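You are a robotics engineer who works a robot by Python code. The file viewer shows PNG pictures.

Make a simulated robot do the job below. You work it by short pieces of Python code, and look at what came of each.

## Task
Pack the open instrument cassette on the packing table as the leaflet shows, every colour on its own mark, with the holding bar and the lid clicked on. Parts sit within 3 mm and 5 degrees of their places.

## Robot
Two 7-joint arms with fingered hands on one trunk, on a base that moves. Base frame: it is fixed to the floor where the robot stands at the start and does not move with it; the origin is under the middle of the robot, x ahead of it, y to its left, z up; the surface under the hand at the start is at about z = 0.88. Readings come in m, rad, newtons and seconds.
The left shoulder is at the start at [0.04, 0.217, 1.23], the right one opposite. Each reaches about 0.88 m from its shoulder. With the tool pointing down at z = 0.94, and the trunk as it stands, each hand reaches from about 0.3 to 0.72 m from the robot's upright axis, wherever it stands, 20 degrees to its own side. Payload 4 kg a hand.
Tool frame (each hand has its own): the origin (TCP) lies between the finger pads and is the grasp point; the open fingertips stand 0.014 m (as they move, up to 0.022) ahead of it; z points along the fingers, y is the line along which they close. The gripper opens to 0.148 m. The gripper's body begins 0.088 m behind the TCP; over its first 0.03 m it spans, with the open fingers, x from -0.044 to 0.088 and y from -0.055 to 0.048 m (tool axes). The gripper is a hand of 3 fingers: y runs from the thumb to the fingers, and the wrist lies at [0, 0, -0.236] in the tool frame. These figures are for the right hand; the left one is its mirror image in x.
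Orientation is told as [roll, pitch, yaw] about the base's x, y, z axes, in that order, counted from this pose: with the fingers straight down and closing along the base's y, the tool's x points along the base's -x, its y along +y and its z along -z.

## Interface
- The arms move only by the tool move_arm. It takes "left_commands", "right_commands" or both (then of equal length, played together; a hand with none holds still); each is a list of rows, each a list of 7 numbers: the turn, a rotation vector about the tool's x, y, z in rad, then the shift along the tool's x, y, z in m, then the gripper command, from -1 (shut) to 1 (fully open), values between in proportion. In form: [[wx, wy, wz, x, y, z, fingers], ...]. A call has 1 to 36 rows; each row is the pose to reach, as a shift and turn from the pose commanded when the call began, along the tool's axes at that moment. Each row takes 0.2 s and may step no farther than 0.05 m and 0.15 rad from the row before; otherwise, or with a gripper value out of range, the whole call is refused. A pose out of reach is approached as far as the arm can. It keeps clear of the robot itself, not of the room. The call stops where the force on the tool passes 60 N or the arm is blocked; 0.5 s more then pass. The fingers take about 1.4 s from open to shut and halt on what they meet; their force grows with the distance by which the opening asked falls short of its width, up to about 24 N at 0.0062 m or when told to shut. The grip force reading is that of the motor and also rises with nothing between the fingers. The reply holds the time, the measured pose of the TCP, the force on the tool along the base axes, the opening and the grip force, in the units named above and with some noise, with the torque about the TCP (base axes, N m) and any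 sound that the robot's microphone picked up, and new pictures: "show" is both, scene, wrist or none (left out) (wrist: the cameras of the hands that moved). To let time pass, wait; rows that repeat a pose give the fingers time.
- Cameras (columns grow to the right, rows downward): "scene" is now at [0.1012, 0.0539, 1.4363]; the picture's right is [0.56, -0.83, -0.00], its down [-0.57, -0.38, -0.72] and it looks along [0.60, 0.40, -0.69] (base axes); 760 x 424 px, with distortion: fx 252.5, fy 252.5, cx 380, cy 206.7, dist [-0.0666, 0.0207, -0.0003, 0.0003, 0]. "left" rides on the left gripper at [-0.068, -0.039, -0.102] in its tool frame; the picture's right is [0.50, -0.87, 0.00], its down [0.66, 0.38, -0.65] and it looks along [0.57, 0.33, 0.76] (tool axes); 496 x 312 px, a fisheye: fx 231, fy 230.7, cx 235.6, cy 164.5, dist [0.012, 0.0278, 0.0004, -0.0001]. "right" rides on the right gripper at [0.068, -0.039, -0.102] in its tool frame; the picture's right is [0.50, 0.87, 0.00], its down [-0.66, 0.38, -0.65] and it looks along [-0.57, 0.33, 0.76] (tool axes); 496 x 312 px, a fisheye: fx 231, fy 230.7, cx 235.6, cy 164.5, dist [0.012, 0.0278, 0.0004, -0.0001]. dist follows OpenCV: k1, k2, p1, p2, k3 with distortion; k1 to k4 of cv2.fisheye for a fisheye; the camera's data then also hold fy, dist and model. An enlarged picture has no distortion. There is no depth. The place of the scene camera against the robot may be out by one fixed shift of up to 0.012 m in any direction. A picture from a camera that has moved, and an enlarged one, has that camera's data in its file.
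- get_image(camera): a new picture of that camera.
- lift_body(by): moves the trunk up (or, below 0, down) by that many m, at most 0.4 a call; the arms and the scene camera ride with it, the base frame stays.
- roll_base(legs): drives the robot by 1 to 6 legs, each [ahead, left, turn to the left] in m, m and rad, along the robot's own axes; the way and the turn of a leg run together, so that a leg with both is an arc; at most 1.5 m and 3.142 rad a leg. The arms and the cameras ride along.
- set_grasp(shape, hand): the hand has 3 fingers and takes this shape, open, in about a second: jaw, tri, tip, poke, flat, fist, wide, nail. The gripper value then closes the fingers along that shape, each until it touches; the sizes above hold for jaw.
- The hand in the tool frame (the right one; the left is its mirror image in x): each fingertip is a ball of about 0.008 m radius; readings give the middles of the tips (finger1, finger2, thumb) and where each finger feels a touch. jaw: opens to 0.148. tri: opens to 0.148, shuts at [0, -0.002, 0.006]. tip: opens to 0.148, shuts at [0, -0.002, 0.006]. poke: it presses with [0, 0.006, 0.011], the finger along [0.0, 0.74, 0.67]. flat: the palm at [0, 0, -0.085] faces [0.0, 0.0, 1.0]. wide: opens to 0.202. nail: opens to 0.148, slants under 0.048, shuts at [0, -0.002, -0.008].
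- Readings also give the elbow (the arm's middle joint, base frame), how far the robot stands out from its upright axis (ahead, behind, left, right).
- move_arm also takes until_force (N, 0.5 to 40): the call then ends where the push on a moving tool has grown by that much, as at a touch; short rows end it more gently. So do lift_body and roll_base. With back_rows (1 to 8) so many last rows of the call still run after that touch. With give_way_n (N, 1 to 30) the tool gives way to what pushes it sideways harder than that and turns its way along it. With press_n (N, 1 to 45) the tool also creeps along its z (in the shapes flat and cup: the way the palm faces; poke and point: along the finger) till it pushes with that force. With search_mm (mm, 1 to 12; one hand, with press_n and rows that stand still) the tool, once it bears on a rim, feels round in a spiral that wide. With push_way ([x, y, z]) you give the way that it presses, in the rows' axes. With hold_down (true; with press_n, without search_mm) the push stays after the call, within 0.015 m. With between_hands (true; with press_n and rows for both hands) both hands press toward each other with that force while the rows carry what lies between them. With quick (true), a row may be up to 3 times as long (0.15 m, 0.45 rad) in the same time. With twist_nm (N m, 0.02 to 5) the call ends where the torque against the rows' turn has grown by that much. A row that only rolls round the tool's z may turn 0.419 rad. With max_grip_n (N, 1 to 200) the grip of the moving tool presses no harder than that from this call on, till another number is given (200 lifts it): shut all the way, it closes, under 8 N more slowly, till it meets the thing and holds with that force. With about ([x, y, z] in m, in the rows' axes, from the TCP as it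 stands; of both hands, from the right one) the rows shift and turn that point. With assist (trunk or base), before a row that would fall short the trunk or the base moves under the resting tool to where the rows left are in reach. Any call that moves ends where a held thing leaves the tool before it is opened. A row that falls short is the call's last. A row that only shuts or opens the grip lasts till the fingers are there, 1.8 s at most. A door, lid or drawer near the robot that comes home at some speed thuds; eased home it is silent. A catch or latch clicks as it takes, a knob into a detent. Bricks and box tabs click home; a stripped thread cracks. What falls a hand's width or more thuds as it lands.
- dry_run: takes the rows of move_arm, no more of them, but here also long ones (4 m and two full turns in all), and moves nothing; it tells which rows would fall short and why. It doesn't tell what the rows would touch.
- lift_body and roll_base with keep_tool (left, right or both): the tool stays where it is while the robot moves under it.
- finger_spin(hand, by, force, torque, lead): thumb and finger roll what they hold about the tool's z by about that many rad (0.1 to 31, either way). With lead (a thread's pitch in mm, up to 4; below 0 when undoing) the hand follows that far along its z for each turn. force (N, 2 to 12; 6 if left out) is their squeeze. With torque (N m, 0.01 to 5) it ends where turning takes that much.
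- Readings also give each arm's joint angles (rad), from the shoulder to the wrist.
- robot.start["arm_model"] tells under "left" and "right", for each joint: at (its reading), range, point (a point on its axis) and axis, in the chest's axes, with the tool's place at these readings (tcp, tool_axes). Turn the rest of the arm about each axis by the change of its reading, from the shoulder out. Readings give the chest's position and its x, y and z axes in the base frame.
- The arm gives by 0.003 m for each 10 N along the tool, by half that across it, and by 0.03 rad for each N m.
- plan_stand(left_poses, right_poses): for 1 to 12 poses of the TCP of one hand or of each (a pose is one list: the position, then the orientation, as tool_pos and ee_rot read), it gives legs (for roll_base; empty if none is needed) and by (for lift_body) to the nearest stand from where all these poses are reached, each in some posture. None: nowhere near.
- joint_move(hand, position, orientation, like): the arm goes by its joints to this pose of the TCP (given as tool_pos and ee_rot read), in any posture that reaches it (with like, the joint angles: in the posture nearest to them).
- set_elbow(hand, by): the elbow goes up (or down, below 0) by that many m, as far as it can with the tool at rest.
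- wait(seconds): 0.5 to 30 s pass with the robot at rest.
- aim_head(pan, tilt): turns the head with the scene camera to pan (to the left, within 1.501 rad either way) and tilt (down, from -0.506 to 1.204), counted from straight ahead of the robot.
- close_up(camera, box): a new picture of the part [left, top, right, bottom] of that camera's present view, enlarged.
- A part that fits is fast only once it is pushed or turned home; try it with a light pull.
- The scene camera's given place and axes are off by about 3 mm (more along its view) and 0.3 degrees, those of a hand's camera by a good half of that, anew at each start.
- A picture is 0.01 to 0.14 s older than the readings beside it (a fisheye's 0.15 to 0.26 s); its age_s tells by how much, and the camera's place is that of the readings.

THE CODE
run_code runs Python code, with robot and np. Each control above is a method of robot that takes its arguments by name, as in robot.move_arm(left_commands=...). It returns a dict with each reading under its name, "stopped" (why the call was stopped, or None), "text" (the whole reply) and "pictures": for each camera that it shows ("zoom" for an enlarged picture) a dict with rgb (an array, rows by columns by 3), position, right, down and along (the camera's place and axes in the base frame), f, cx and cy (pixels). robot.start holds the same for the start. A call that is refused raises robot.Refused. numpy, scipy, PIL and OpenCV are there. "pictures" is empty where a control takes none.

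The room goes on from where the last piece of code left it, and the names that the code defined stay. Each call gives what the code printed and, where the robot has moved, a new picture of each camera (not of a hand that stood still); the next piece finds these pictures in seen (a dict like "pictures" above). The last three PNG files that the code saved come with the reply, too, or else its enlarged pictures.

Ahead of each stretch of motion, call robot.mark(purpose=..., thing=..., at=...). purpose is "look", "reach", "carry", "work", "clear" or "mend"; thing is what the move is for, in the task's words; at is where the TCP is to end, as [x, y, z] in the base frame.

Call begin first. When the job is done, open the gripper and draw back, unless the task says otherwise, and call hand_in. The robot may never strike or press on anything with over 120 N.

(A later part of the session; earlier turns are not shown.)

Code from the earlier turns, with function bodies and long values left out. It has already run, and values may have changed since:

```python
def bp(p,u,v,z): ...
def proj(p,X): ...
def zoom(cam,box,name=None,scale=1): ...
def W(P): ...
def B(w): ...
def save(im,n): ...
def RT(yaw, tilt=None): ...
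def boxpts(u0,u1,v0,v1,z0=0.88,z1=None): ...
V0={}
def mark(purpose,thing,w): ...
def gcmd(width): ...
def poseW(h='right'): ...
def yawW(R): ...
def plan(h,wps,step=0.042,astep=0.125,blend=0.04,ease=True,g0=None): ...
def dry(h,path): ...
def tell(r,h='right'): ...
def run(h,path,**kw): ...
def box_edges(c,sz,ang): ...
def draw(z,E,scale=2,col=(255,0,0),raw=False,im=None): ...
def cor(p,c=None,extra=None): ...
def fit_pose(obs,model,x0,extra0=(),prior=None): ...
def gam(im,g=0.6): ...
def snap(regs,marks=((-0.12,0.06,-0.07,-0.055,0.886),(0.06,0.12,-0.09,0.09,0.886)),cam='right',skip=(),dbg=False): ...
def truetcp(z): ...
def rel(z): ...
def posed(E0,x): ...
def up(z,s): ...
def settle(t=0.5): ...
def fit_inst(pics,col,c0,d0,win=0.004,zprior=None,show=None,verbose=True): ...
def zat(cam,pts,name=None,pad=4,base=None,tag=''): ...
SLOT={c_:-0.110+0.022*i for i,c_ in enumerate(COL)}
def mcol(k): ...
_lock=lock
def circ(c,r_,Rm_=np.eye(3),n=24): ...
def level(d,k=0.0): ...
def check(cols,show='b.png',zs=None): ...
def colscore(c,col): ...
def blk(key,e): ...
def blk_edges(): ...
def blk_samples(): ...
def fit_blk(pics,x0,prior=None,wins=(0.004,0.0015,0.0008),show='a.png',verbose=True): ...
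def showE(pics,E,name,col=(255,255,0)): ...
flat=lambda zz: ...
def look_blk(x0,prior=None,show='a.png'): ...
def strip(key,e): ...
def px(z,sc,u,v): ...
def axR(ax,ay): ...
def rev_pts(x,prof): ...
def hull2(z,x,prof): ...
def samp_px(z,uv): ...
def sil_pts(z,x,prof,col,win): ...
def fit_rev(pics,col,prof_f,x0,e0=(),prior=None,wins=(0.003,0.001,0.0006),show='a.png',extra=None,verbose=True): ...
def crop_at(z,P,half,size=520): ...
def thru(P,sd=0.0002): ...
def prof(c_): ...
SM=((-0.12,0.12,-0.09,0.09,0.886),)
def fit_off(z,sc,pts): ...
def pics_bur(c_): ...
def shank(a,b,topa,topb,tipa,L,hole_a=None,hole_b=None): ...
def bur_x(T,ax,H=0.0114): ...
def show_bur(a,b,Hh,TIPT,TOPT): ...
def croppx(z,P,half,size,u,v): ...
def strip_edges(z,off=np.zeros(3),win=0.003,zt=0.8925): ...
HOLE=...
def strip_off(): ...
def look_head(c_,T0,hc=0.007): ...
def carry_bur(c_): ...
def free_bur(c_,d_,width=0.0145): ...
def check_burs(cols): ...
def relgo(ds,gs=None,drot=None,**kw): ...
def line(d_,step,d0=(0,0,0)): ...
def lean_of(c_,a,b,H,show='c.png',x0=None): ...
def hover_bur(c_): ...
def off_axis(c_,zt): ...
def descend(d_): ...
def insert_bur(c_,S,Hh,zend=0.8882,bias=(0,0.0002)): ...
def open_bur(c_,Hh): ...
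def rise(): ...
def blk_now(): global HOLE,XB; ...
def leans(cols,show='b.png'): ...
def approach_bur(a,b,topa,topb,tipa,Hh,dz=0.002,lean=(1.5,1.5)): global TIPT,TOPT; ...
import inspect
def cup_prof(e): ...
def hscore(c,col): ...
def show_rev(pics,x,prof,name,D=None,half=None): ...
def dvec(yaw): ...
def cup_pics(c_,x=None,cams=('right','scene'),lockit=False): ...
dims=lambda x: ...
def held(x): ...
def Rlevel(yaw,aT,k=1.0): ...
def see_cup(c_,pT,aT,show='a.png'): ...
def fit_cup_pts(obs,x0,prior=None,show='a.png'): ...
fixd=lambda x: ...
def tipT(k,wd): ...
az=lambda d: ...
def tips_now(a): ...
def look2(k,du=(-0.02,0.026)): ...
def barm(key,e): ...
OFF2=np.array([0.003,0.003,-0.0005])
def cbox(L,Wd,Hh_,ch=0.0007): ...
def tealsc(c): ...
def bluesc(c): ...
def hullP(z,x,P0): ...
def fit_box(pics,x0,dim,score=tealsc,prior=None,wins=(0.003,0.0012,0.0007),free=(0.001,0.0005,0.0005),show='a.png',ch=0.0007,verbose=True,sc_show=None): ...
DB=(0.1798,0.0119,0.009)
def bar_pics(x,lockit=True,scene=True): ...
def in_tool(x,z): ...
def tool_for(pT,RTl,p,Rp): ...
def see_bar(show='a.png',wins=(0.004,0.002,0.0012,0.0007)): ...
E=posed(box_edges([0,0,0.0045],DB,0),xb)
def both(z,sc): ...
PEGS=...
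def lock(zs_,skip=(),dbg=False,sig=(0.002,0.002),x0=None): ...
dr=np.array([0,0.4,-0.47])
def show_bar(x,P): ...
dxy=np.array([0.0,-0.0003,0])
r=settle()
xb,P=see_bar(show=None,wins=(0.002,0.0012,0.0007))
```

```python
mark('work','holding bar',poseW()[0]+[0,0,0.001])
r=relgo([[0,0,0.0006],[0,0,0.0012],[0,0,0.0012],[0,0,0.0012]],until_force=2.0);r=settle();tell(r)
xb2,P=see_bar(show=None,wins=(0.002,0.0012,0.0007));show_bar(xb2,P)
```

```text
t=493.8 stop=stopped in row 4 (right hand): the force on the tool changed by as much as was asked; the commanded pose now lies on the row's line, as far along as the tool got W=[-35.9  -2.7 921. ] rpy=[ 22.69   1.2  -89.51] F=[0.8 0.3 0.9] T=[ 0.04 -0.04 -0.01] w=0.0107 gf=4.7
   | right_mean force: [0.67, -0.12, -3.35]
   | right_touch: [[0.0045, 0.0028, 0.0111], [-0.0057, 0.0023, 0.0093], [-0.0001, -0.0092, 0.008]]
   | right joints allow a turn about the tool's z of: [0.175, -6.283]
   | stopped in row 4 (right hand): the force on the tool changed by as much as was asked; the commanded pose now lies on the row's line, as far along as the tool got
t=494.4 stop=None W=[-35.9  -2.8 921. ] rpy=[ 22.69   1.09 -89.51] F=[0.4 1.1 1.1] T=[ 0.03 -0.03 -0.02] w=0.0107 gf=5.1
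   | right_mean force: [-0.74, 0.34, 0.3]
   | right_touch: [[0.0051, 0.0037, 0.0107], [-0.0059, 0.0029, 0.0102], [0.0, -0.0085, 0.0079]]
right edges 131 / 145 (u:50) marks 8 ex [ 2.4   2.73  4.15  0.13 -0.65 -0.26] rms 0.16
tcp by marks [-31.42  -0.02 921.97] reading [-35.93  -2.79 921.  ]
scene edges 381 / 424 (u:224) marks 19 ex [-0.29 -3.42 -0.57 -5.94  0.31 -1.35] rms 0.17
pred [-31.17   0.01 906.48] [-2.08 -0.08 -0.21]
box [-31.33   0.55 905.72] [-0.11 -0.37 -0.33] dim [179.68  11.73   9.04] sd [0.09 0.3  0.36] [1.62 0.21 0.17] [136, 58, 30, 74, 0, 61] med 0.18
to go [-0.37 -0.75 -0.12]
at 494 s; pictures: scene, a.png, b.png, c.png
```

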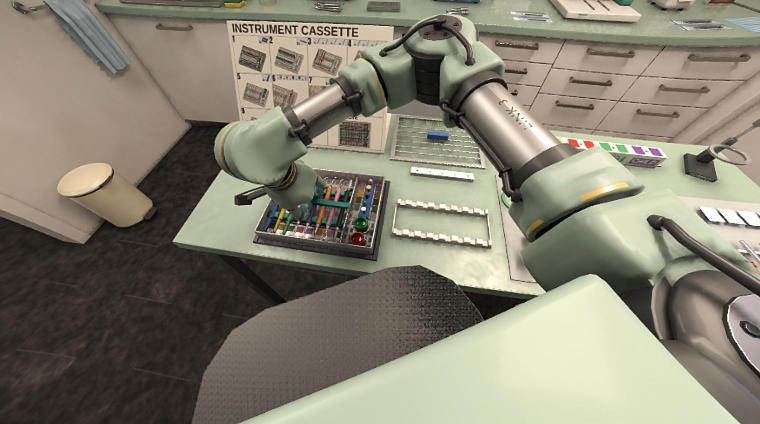

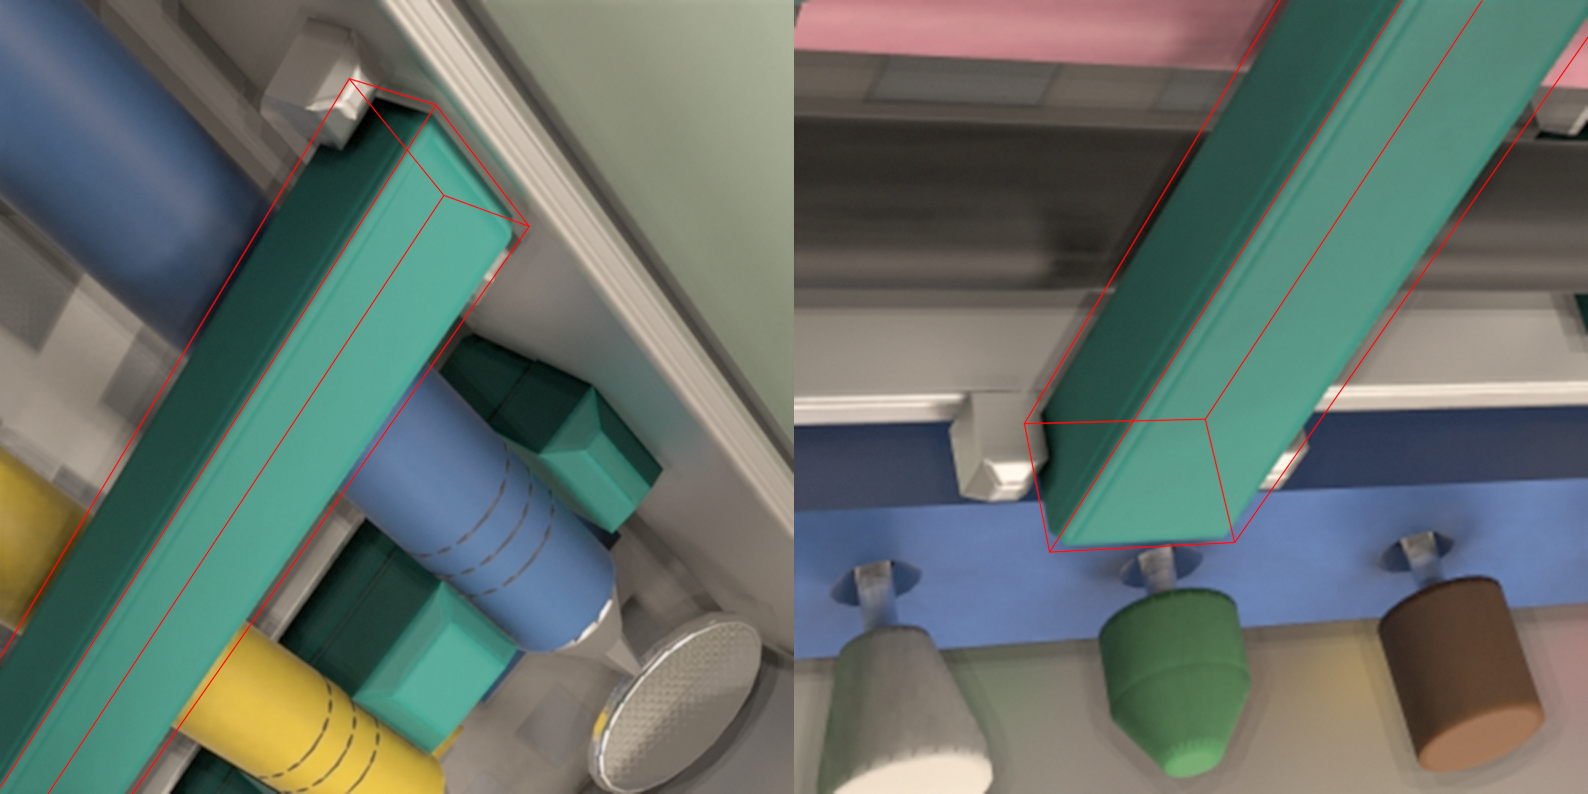

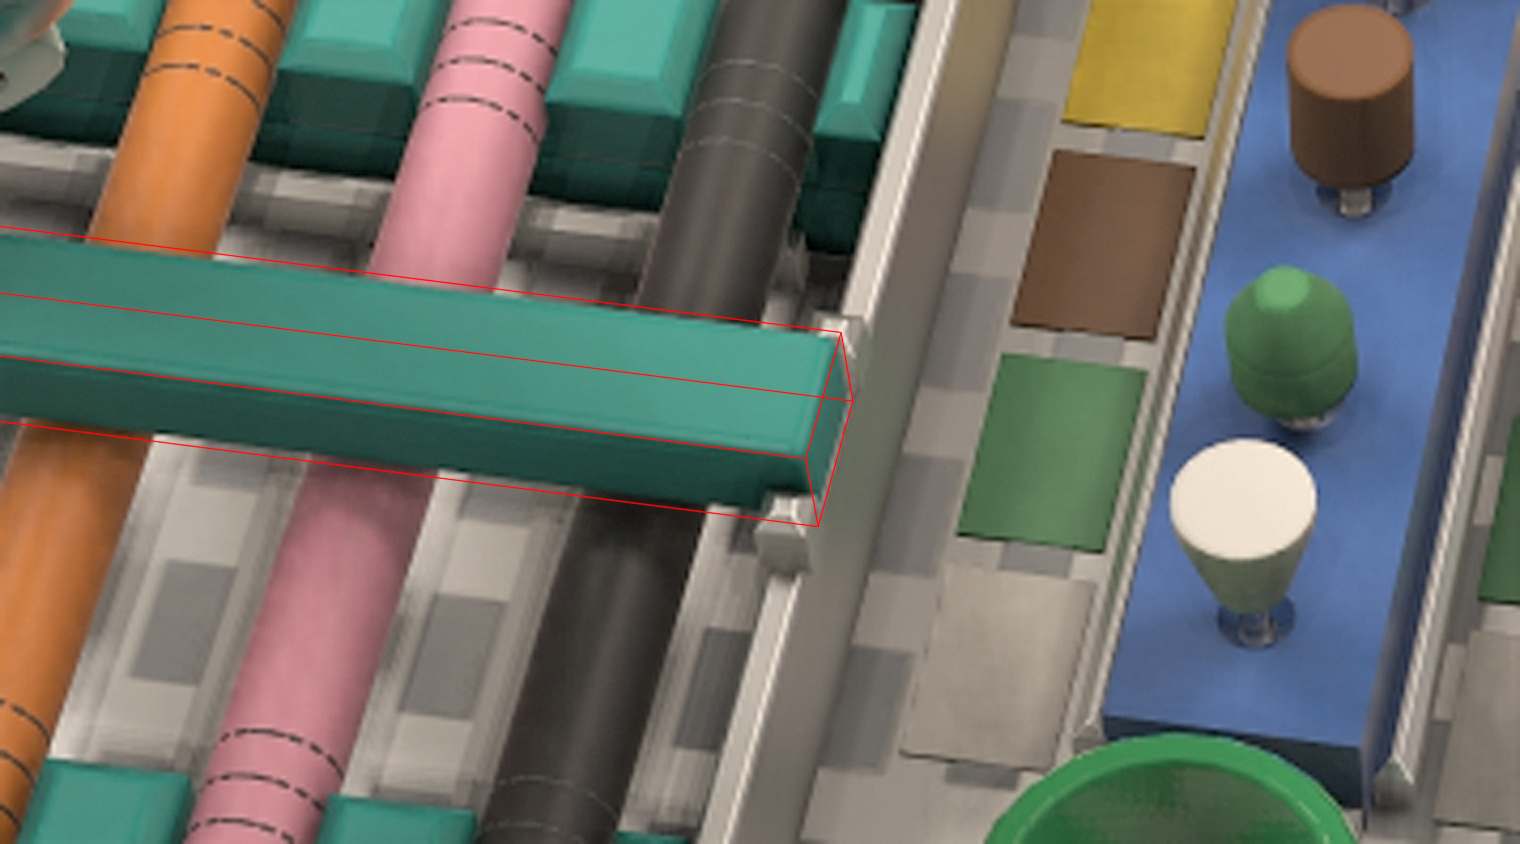

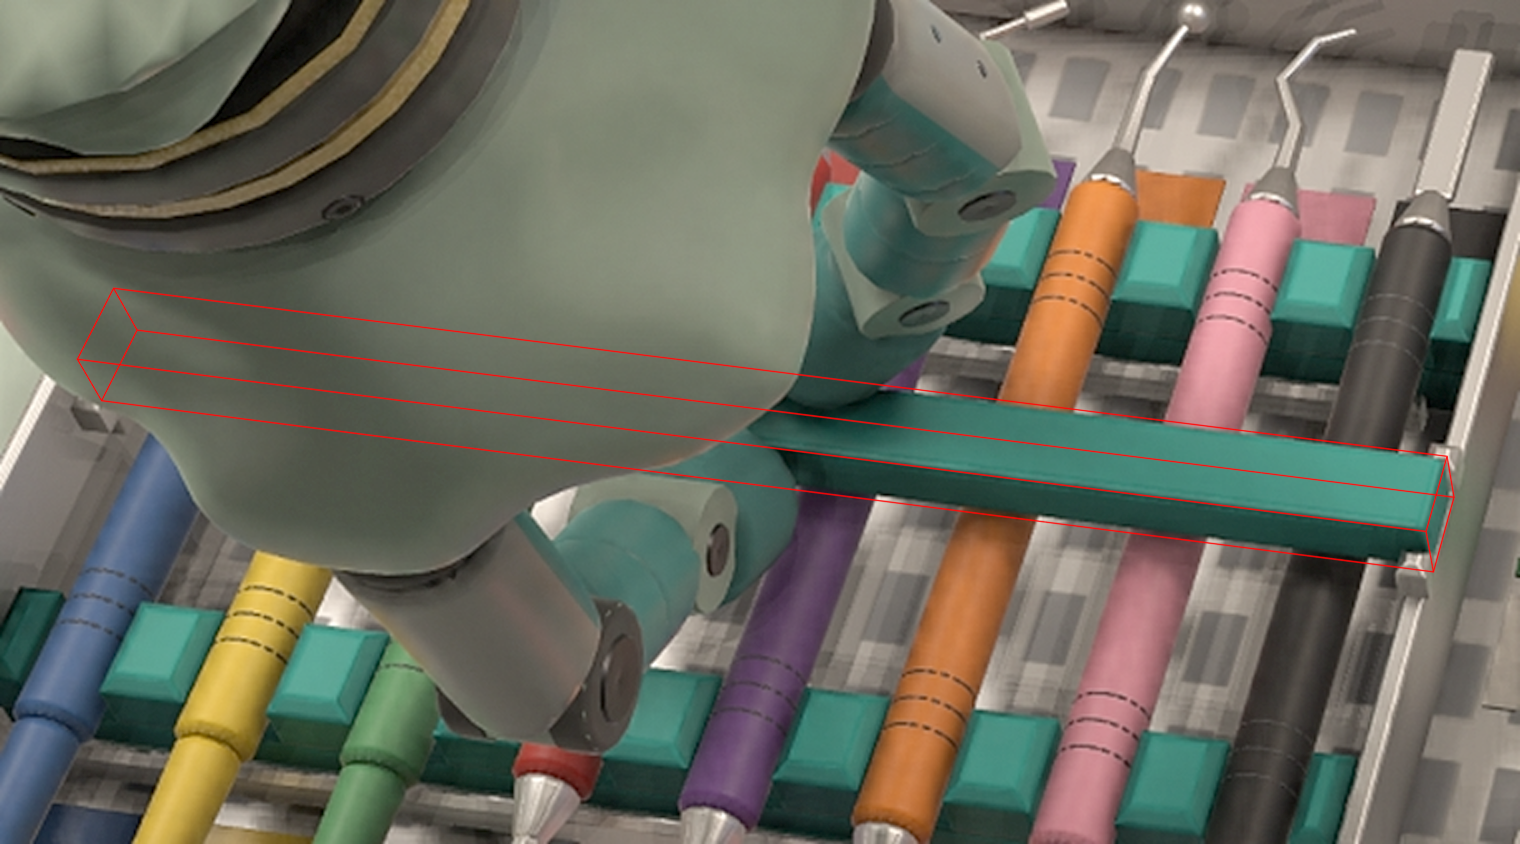

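```python
zl3,zh3,zc1,zc2,zc3,zc4=snap([(0.11,0.40,0.17,0.41,0.881,0.91),(0.215,0.285,0.275,0.305,0.881,0.915),(0.12,0.15,0.185,0.215,0.881,0.895),(0.35,0.385,0.185,0.215,0.881,0.895),(0.12,0.15,0.365,0.395,0.881,0.895),(0.35,0.385,0.365,0.395,0.881,0.895)],marks=SM,cam='scene')
save(gam(up(zl3,2),0.8),'a.png');save(gam(up(zh3,2),0.8),'b.png')
save(np.vstack([np.hstack([gam(zc3['rgb'],0.8),gam(zc4['rgb'],0.8)]),np.hstack([gam(zc1['rgb'],0.8),gam(zc2['rgb'],0.8)])]),'c.png')
```

```text
scene edges 380 / 422 (u:218) marks 19 ex [-0.29 -3.29 -0.56 -5.73  0.31 -1.29] rms 0.17
at 494 s; pictures: a.png, b.png, c.png
```

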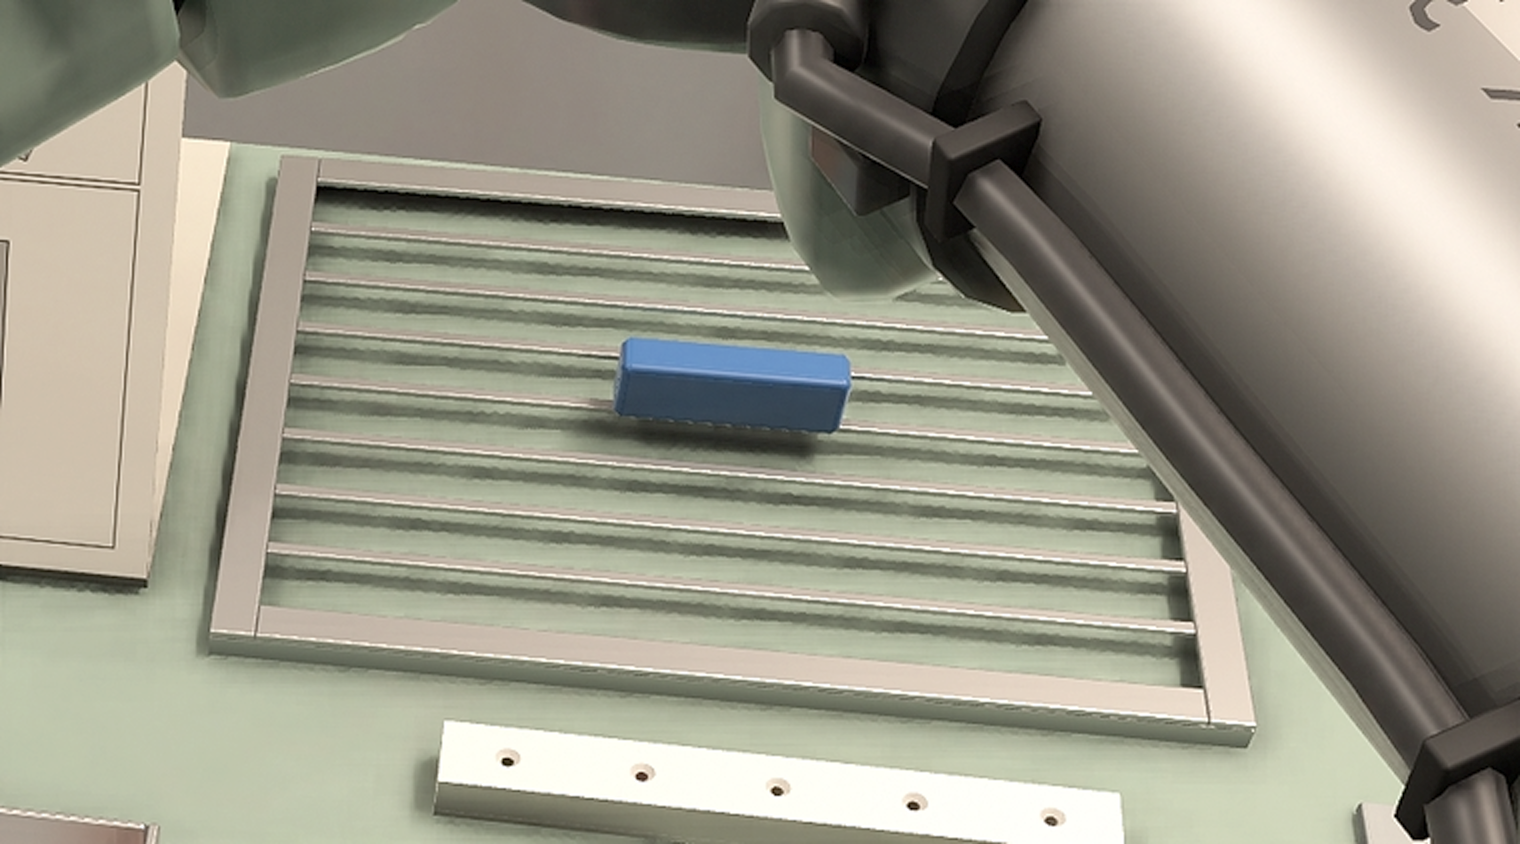

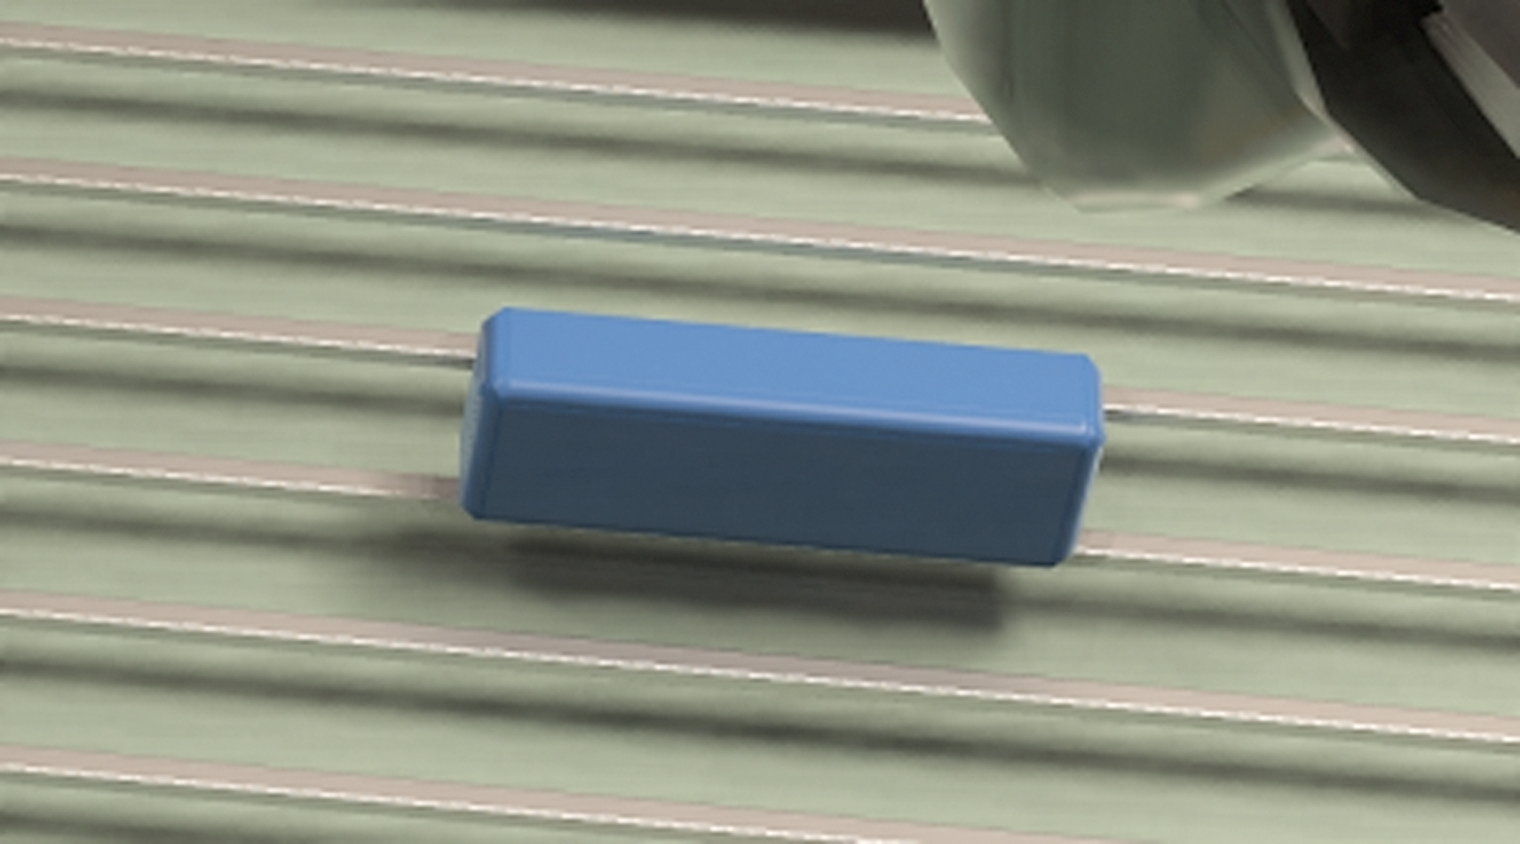

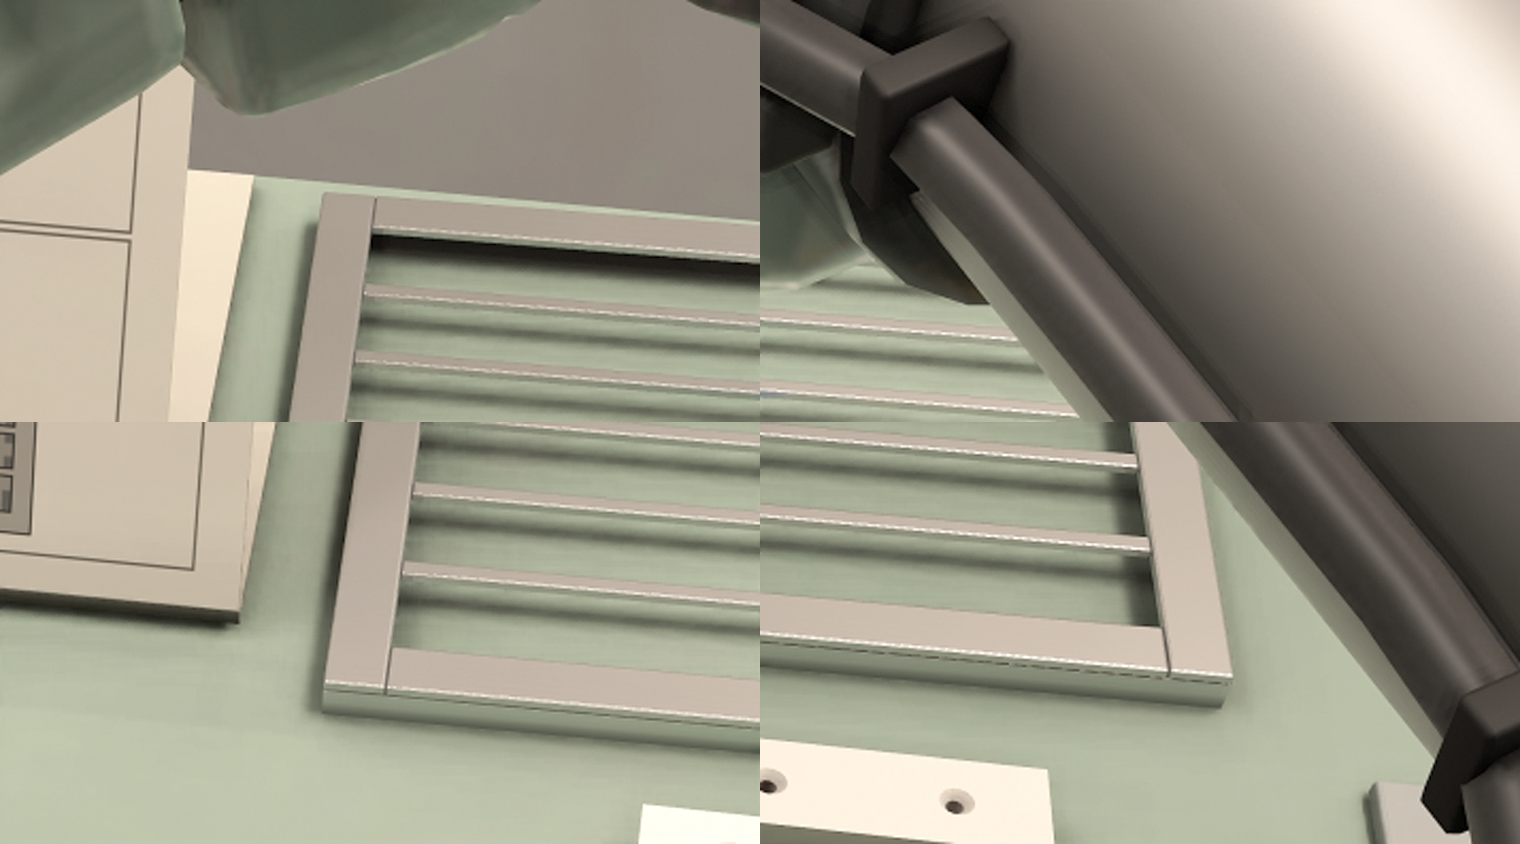

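```python
vl=V0['lid','scene']
obs=[(zc1,1,324,684-422,(-1,-1,1)),(zc1,1,323,712-422,(-1,-1,0)),(zc2,1,1232-760,681-422,(1,-1,1)),(zc2,1,1222-760,708-422,(1,-1,0)),(zc3,1,323,193,(-1,1,1))]
xl=fit_pose(obs,barm,[0.25,0.29,0.881,0,0,0],(0.255,0.198,0.007),prior=flat(0.881))
obs2=[(vl,1,551,86,(1,1,1)),(vl,1,107,361,(-1,-1,1)),(vl,1,671,365,(1,-1,1)),(vl,1,668,374,(1,-1,0)),(vl,1,108,370,(-1,-1,0))]
xl2=fit_pose(obs2,barm,[0.25,0.29,0.881,0,0,0],(0.255,0.198,0.007),prior=flat(0.881))
xh=fit_box([zh3,vl],np.r_[xl[:2],0.888,0,0,xl[5]],(0.06,0.014,0.02),score=bluesc,prior=lambda x:[x[3]/0.002,x[4]/0.002,(x[0]-xl[0])/0.002,(x[1]-xl[1])/0.001],free=(0.005,0.003,0.005),ch=0.0016,wins=(0.006,0.004,0.002,0.001),show='a.png')
# cassette rim corners from the scene camera now
cz=snap([(s1*0.124-0.012,s1*0.124+0.012,s2*0.095-0.012,s2*0.095+0.012,0.9,0.917) for s2 in(1,-1) for s1 in(-1,1)],marks=SM,cam='scene')
Er=box_edges([0.0005,0,0.901],[0.249,0.192,0.03],0)
ims=[gam(draw(z,Er,1),0.8) for z in cz];save(np.vstack([np.hstack(ims[:2]),np.hstack(ims[2:])]),'b.png')
```

```text
pos [252.45 288.95 881.  ] deg [-0.   -0.    1.31] extra [257.16 198.83   6.88] | sd [0.25 0.68 0.1 ] [0.03 0.03 0.1 ]
  res [ 0.2  0.1  0.1 -0.4  0.7  0.2 -0.8  0.1 -0.3 -0.   0.  -0.  -0.1]
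pos [252.61 290.25 881.  ] deg [ 0.   -0.01  1.03] extra [256.01 200.72   6.18] | sd [0.43 0.7  0.1 ] [0.03 0.03 0.14]
  res [-2.3  0.4  1.4 -0.6  1.6  0.2  0.1  0.4 -1.4 -0.5  0.   0.1 -0.2]
box [253.4  295.88 883.81] [-0.   -0.03  1.3 ] dim [59.65 13.37 18.25] sd [0.17 0.65 0.61] [0.11 0.12 0.3 ] [86, 78] med 0.36
scene edges 377 / 421 (u:220) marks 17 ex [-0.3  -3.71 -0.55 -6.4   0.35 -1.47] rms 0.16
at 494 s; pictures: a.png, b.png
```

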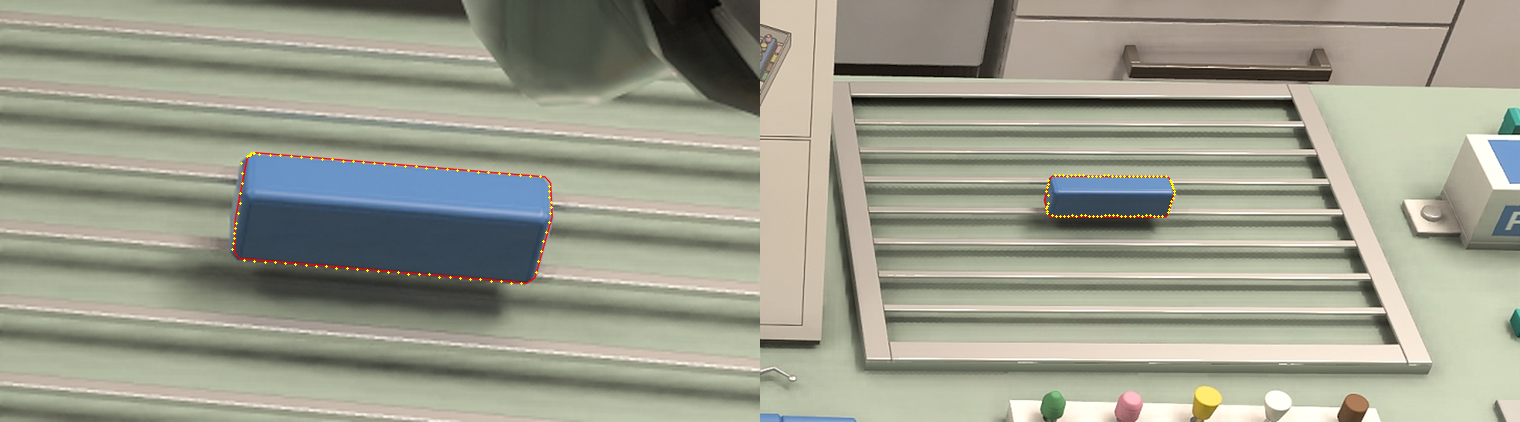

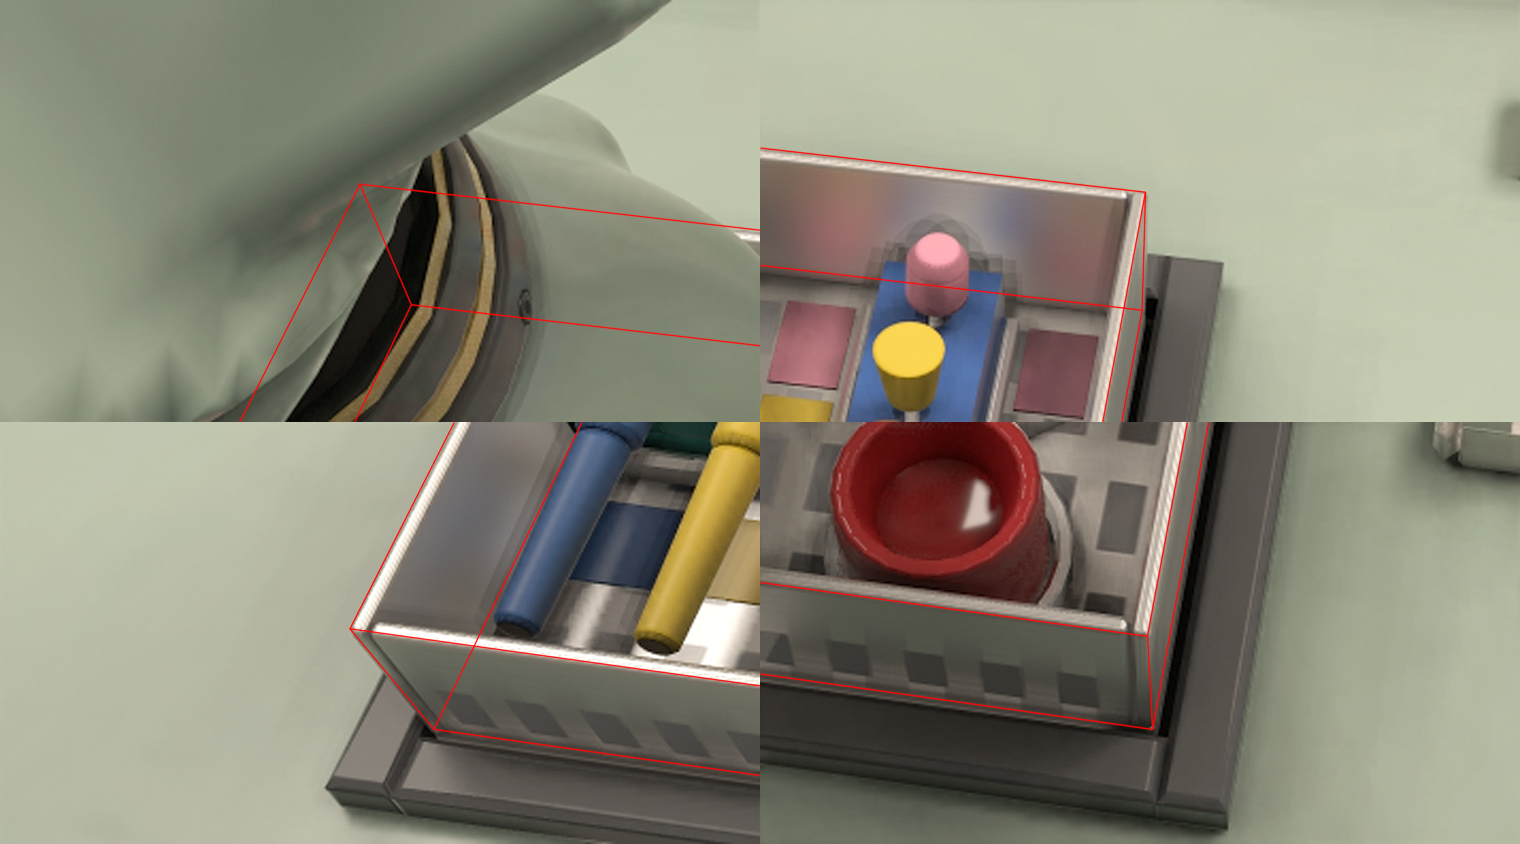

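```python
mark('clear','holding bar',poseW()[0]+[0,0,0.03])
g=gcmd(0.016)
r=relgo([[0,0,0.0004],[0,-0.0004,0.003],[0,-0.001,0.009],[0.001,-0.001,0.018]],[g,g,gcmd(0.018),gcmd(0.02)])
YL=-90+1.15;Rl=RT(YL)
TL=np.r_[0.2526,0.290,0.9035]+0.0055*az(YL+180)-OFF2
mark('reach','lid',TL)
wps=[(poseW()[0]+[0.025,0.01,0.03],None,None),(TL+[-0.015,-0.03,0.06],Rl,gcmd(0.033)),(TL+[0,0,0.028],None,None,0.02)]
path=plan('right',wps);dry('right',path)
r=run('right',path);settle()
full,=snap([(-0.125,0.125,-0.097,0.097,0.886,0.916)],marks=SM,cam='scene');save(gam(up(full,2),0.8),'b.png')
xh0=np.r_[0.2526-0.003,0.290-0.003,0.888,0,0,np.radians(1.15)]
ah=rel(zat('right',boxpts(0.215,0.285,0.275,0.3,0.886,0.908)))
xhr=fit_box([ah],xh0,(0.06,0.014,0.018),score=bluesc,prior=lambda x:[x[3]/0.003,x[4]/0.003,(x[2]-0.8885)/0.001],free=(0.0005,0.0005,0.0005),ch=0.0016,wins=(0.006,0.004,0.002,0.001),show='a.png')
tw,Rw=truetcp(ah);print('handle minus tcp',np.round((xhr[:3]-tw)*1000,2),yawW(Rw))
```

```text
t=496.1 stop=None W=[-34.5  -4.6 940.2] rpy=[ 22.63   1.2  -89.51] F=[-0.7  0.1  0.5] T=[0.01 0.03 0.  ] w=0.0193 gf=0.0
   | right joints allow a turn about the tool's z of: [0.175, -6.283]
14 rows; every row is in reach
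right 
t=499.4 stop=None W=[249.5 292.7 930.5] rpy=[ -0.11   0.   -88.59] F=[ 0.3 -0.4  0.1] T=[-0.02  0.01 -0.02] w=0.0322 gf=0.0
   | right joints allow a turn about the tool's z of: [1.745, -4.887]
scene edges 450 / 494 (u:222) marks 23 ex [ 0.21 -1.05 -0.63 -2.09 -0.43 -0.03] rms 0.18
box [248.77 288.95 888.45] [ 0.01 -0.01  1.79] dim [60.11 11.04 18.1 ] sd [0.38 0.3  0.86] [0.17 0.17 0.49] [50] med 0.42
handle minus tcp [ -1.22  -3.77 -41.75] -88.58878885024865
at 500 s; pictures: scene, right, b.png, a.png
```

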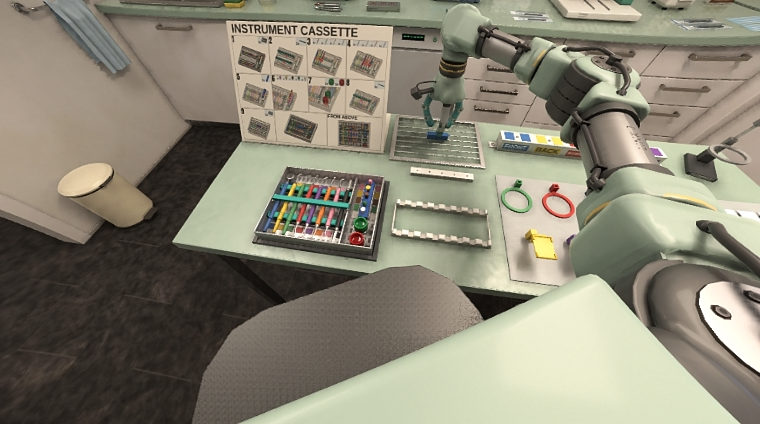

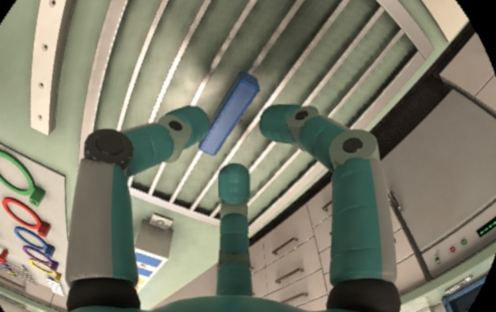

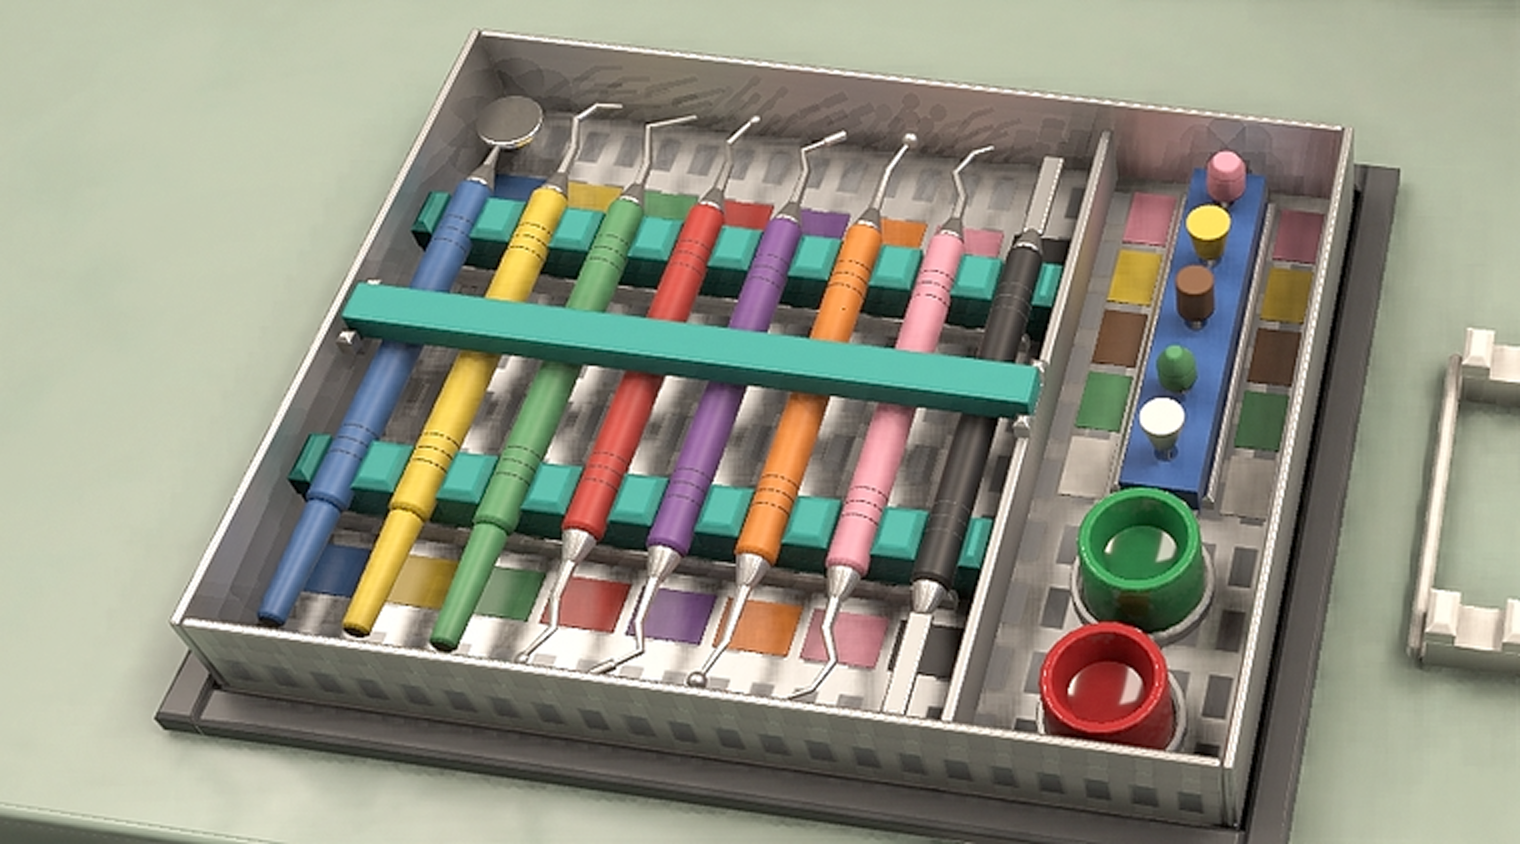

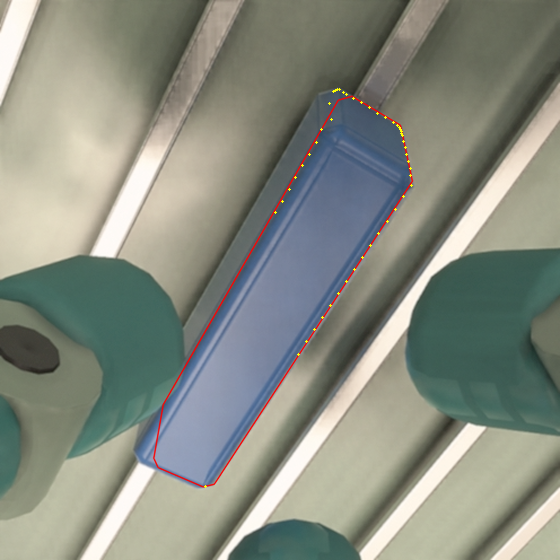

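```python
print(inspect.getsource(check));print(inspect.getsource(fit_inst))
sb,sbur=snap([(-0.125,0.062,-0.012,0.012,0.9,0.916),(0.075,0.108,-0.016,0.092,0.898,0.915)],marks=SM,cam='scene')
xbf=fit_box([sb],xb2,DB,free=(0.0002,0.0002,0.0002),wins=(0.002,0.0012,0.0007),show=None,prior=lambda x:[(x[1]+0.0002)/0.0005])
for k in ['pink','yellow','brown','green']:
    H=HOLE[k];xx=fit_rev([sbur],k,lambda e:prof(k),np.r_[H[:2],0.9028,0,0],(),extra=thru(H-[0,0,0.0055],0.0003),prior=lambda x:[(x[2]-0.9028)/0.0001],show=None)
    print('   top minus hole',np.round((xx[:3]+axR(xx[3],xx[4])[:,2]*0.0114-H)*1000,2))
E=[]
for k in HOLE: E+=circ(HOLE[k]+[0,0,0.0163],0.0012,n=16)
save(gam(draw(sbur,E,2),0.8),'a.png')
z=zoom('scene',[333,117,375,153],'b.png',2)
```

```text
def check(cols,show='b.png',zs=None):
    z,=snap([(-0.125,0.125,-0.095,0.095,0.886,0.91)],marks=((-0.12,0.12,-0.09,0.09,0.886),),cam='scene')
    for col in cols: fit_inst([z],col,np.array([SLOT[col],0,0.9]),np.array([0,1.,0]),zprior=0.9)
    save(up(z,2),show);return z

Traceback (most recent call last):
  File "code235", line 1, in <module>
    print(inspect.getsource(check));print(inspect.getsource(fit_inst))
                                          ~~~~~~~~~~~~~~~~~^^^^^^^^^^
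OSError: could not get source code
at 500 s; pictures: none, as the robot has not moved
```

```python
sb,sbur=snap([(-0.125,0.062,-0.012,0.012,0.9,0.916),(0.075,0.108,-0.016,0.092,0.898,0.915)],marks=SM,cam='scene')
xbf=fit_box([sb],xb2,DB,free=(0.0002,0.0002,0.0002),wins=(0.002,0.0012,0.0007),show=None,prior=lambda x:[(x[1]+0.0002)/0.0005])
for k in ['pink','yellow','brown','green']:
    H=HOLE[k];xx=fit_rev([sbur],k,lambda e:prof(k),np.r_[H[:2],0.9028,0,0],(),extra=thru(H-[0,0,0.0055],0.0003),prior=lambda x:[(x[2]-0.9028)/0.0001],show=None)
    print('   top minus hole',np.round((xx[:3]+axR(xx[3],xx[4])[:,2]*0.0114-H)*1000,2))
E=[]
for k in HOLE: E+=circ(HOLE[k]+[0,0,0.0163],0.0012,n=16)
save(gam(draw(sbur,E,2),0.8),'a.png')
print(SLOT)
_=check(list(SLOT),show='c.png')
z=zoom('scene',[333,117,375,153],'b.png',2)
tf,tn=snap([(-0.12,0.05,0.05,0.09,0.895,0.905),(-0.12,0.05,-0.09,-0.05,0.895,0.905)],marks=SM,cam='scene')
save(np.vstack([gam(up(tf,2),0.8)[200:620],gam(up(tn,2),0.8)[200:620]]),'c.png')
```

```text
scene edges 455 / 499 (u:226) marks 23 ex [ 0.22 -1.16 -0.63 -2.28 -0.44 -0.05] rms 0.18
box [-30.97  -0.14 906.93] [ 0.14 -0.55 -0.49] dim [179.8   11.78   8.94] sd [0.35 0.49 0.85] [3.87 0.35 0.24] [161] med 0.09
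pink base [ 92.51  80.23 902.8 ] lean(u,v) [3.  1.3] e [] sd [0.1  0.13 0.1 ] [1. 1.] n [69] med 0.14
   top minus hole [ 1.29  0.53 16.38]
yellow base [ 91.92  58.94 902.79] lean(u,v) [0.4 0.1] e [] sd [0.1  0.13 0.1 ] [1.  0.8] n [70] med 0.14
   top minus hole [ 0.21  0.   16.39]
brown base [ 91.8   38.71 902.8 ] lean(u,v) [0.4 3.7] e [] sd [0.1  0.13 0.1 ] [1.1 0.8] n [70] med 0.24
   top minus hole [ 0.12  1.48 16.38]
green base [ 91.2   16.37 902.8 ] lean(u,v) [-2.3 -3.3] e [] sd [0.1  0.12 0.1 ] [1.  1.2] n [69] med 0.45
   top minus hole [-0.98 -1.26 16.37]
{'blue': -0.11, 'yellow': -0.088, 'green': -0.066, 'red': -0.044, 'purple': -0.022000000000000006, 'orange': -1.3877787807814457e-17, 'pink': 0.022000000000000006, 'black': 0.044}
scene edges 453 / 497 (u:226) marks 23 ex [ 0.22 -1.05 -0.62 -2.09 -0.44 -0.04] rms 0.18
blue c [-110.91    0.14  899.99] yaw 89.85 pitch -0.02 sd [0.28 0.42 0.3 ] [0.54 0.17] n [21] width [9.55] rings [('s', -1, -0.4), ('s', 1, 0.4)] rms 0.11
yellow c [-89.84   0.58 899.99] yaw 89.86 pitch -0.02 sd [0.29 0.43 0.3 ] [0.41 0.17] n [19] width [9.35] rings [('s', -1, -0.4), ('s', 1, 0.5)] rms 0.33
green c [-67.68  -0.22 899.99] yaw 90.06 pitch -0.02 sd [0.25 0.41 0.3 ] [0.36 0.17] n [24] width [9.07] rings [('s', -1, -0.3), ('s', 1, 0.3)] rms 0.29
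red c [-45.64   1.3  899.99] yaw 89.97 pitch -0.01 sd [0.21 0.4  0.3 ] [0.28 0.17] n [36] width [9.57] rings [('s', -1, -0.3), ('s', 1, 0.3)] rms 0.19
purple c [-23.57  -0.2  899.99] yaw 89.96 pitch -0.01 sd [0.19 0.4  0.3 ] [0.27 0.17] n [38] width [9.32] rings [('s', -1, -0.3), ('s', 1, 0.3)] rms 0.14
orange c [ -1.51   0.93 899.99] yaw 89.96 pitch -0.02 sd [0.19 0.42 0.3 ] [0.29 0.17] n [32] width [9.7] rings [('s', -1, -0.4), ('s', 1, 0.4)] rms 0.18
pink c [ 21.05   1.05 900.  ] yaw 89.95 pitch -0.01 sd [0.21 0.4  0.3 ] [0.3  0.17] n [22] width [9.2] rings [('s', -1, -0.2), ('s', 1, 0.2)] rms 0.26
black c [ 47.01   0.09 900.  ] yaw 96.19 pitch 0.00 sd [0.46 0.55 0.3 ] [0.9  0.17] n [6] width [9.8] rings [('s', 1, 0.0)] rms 0.83
scene edges 450 / 493 (u:224) marks 23 ex [ 0.19 -1.16 -0.63 -2.26 -0.39 -0.1 ] rms 0.18
at 500 s; pictures: a.png, b.png, c.png
```

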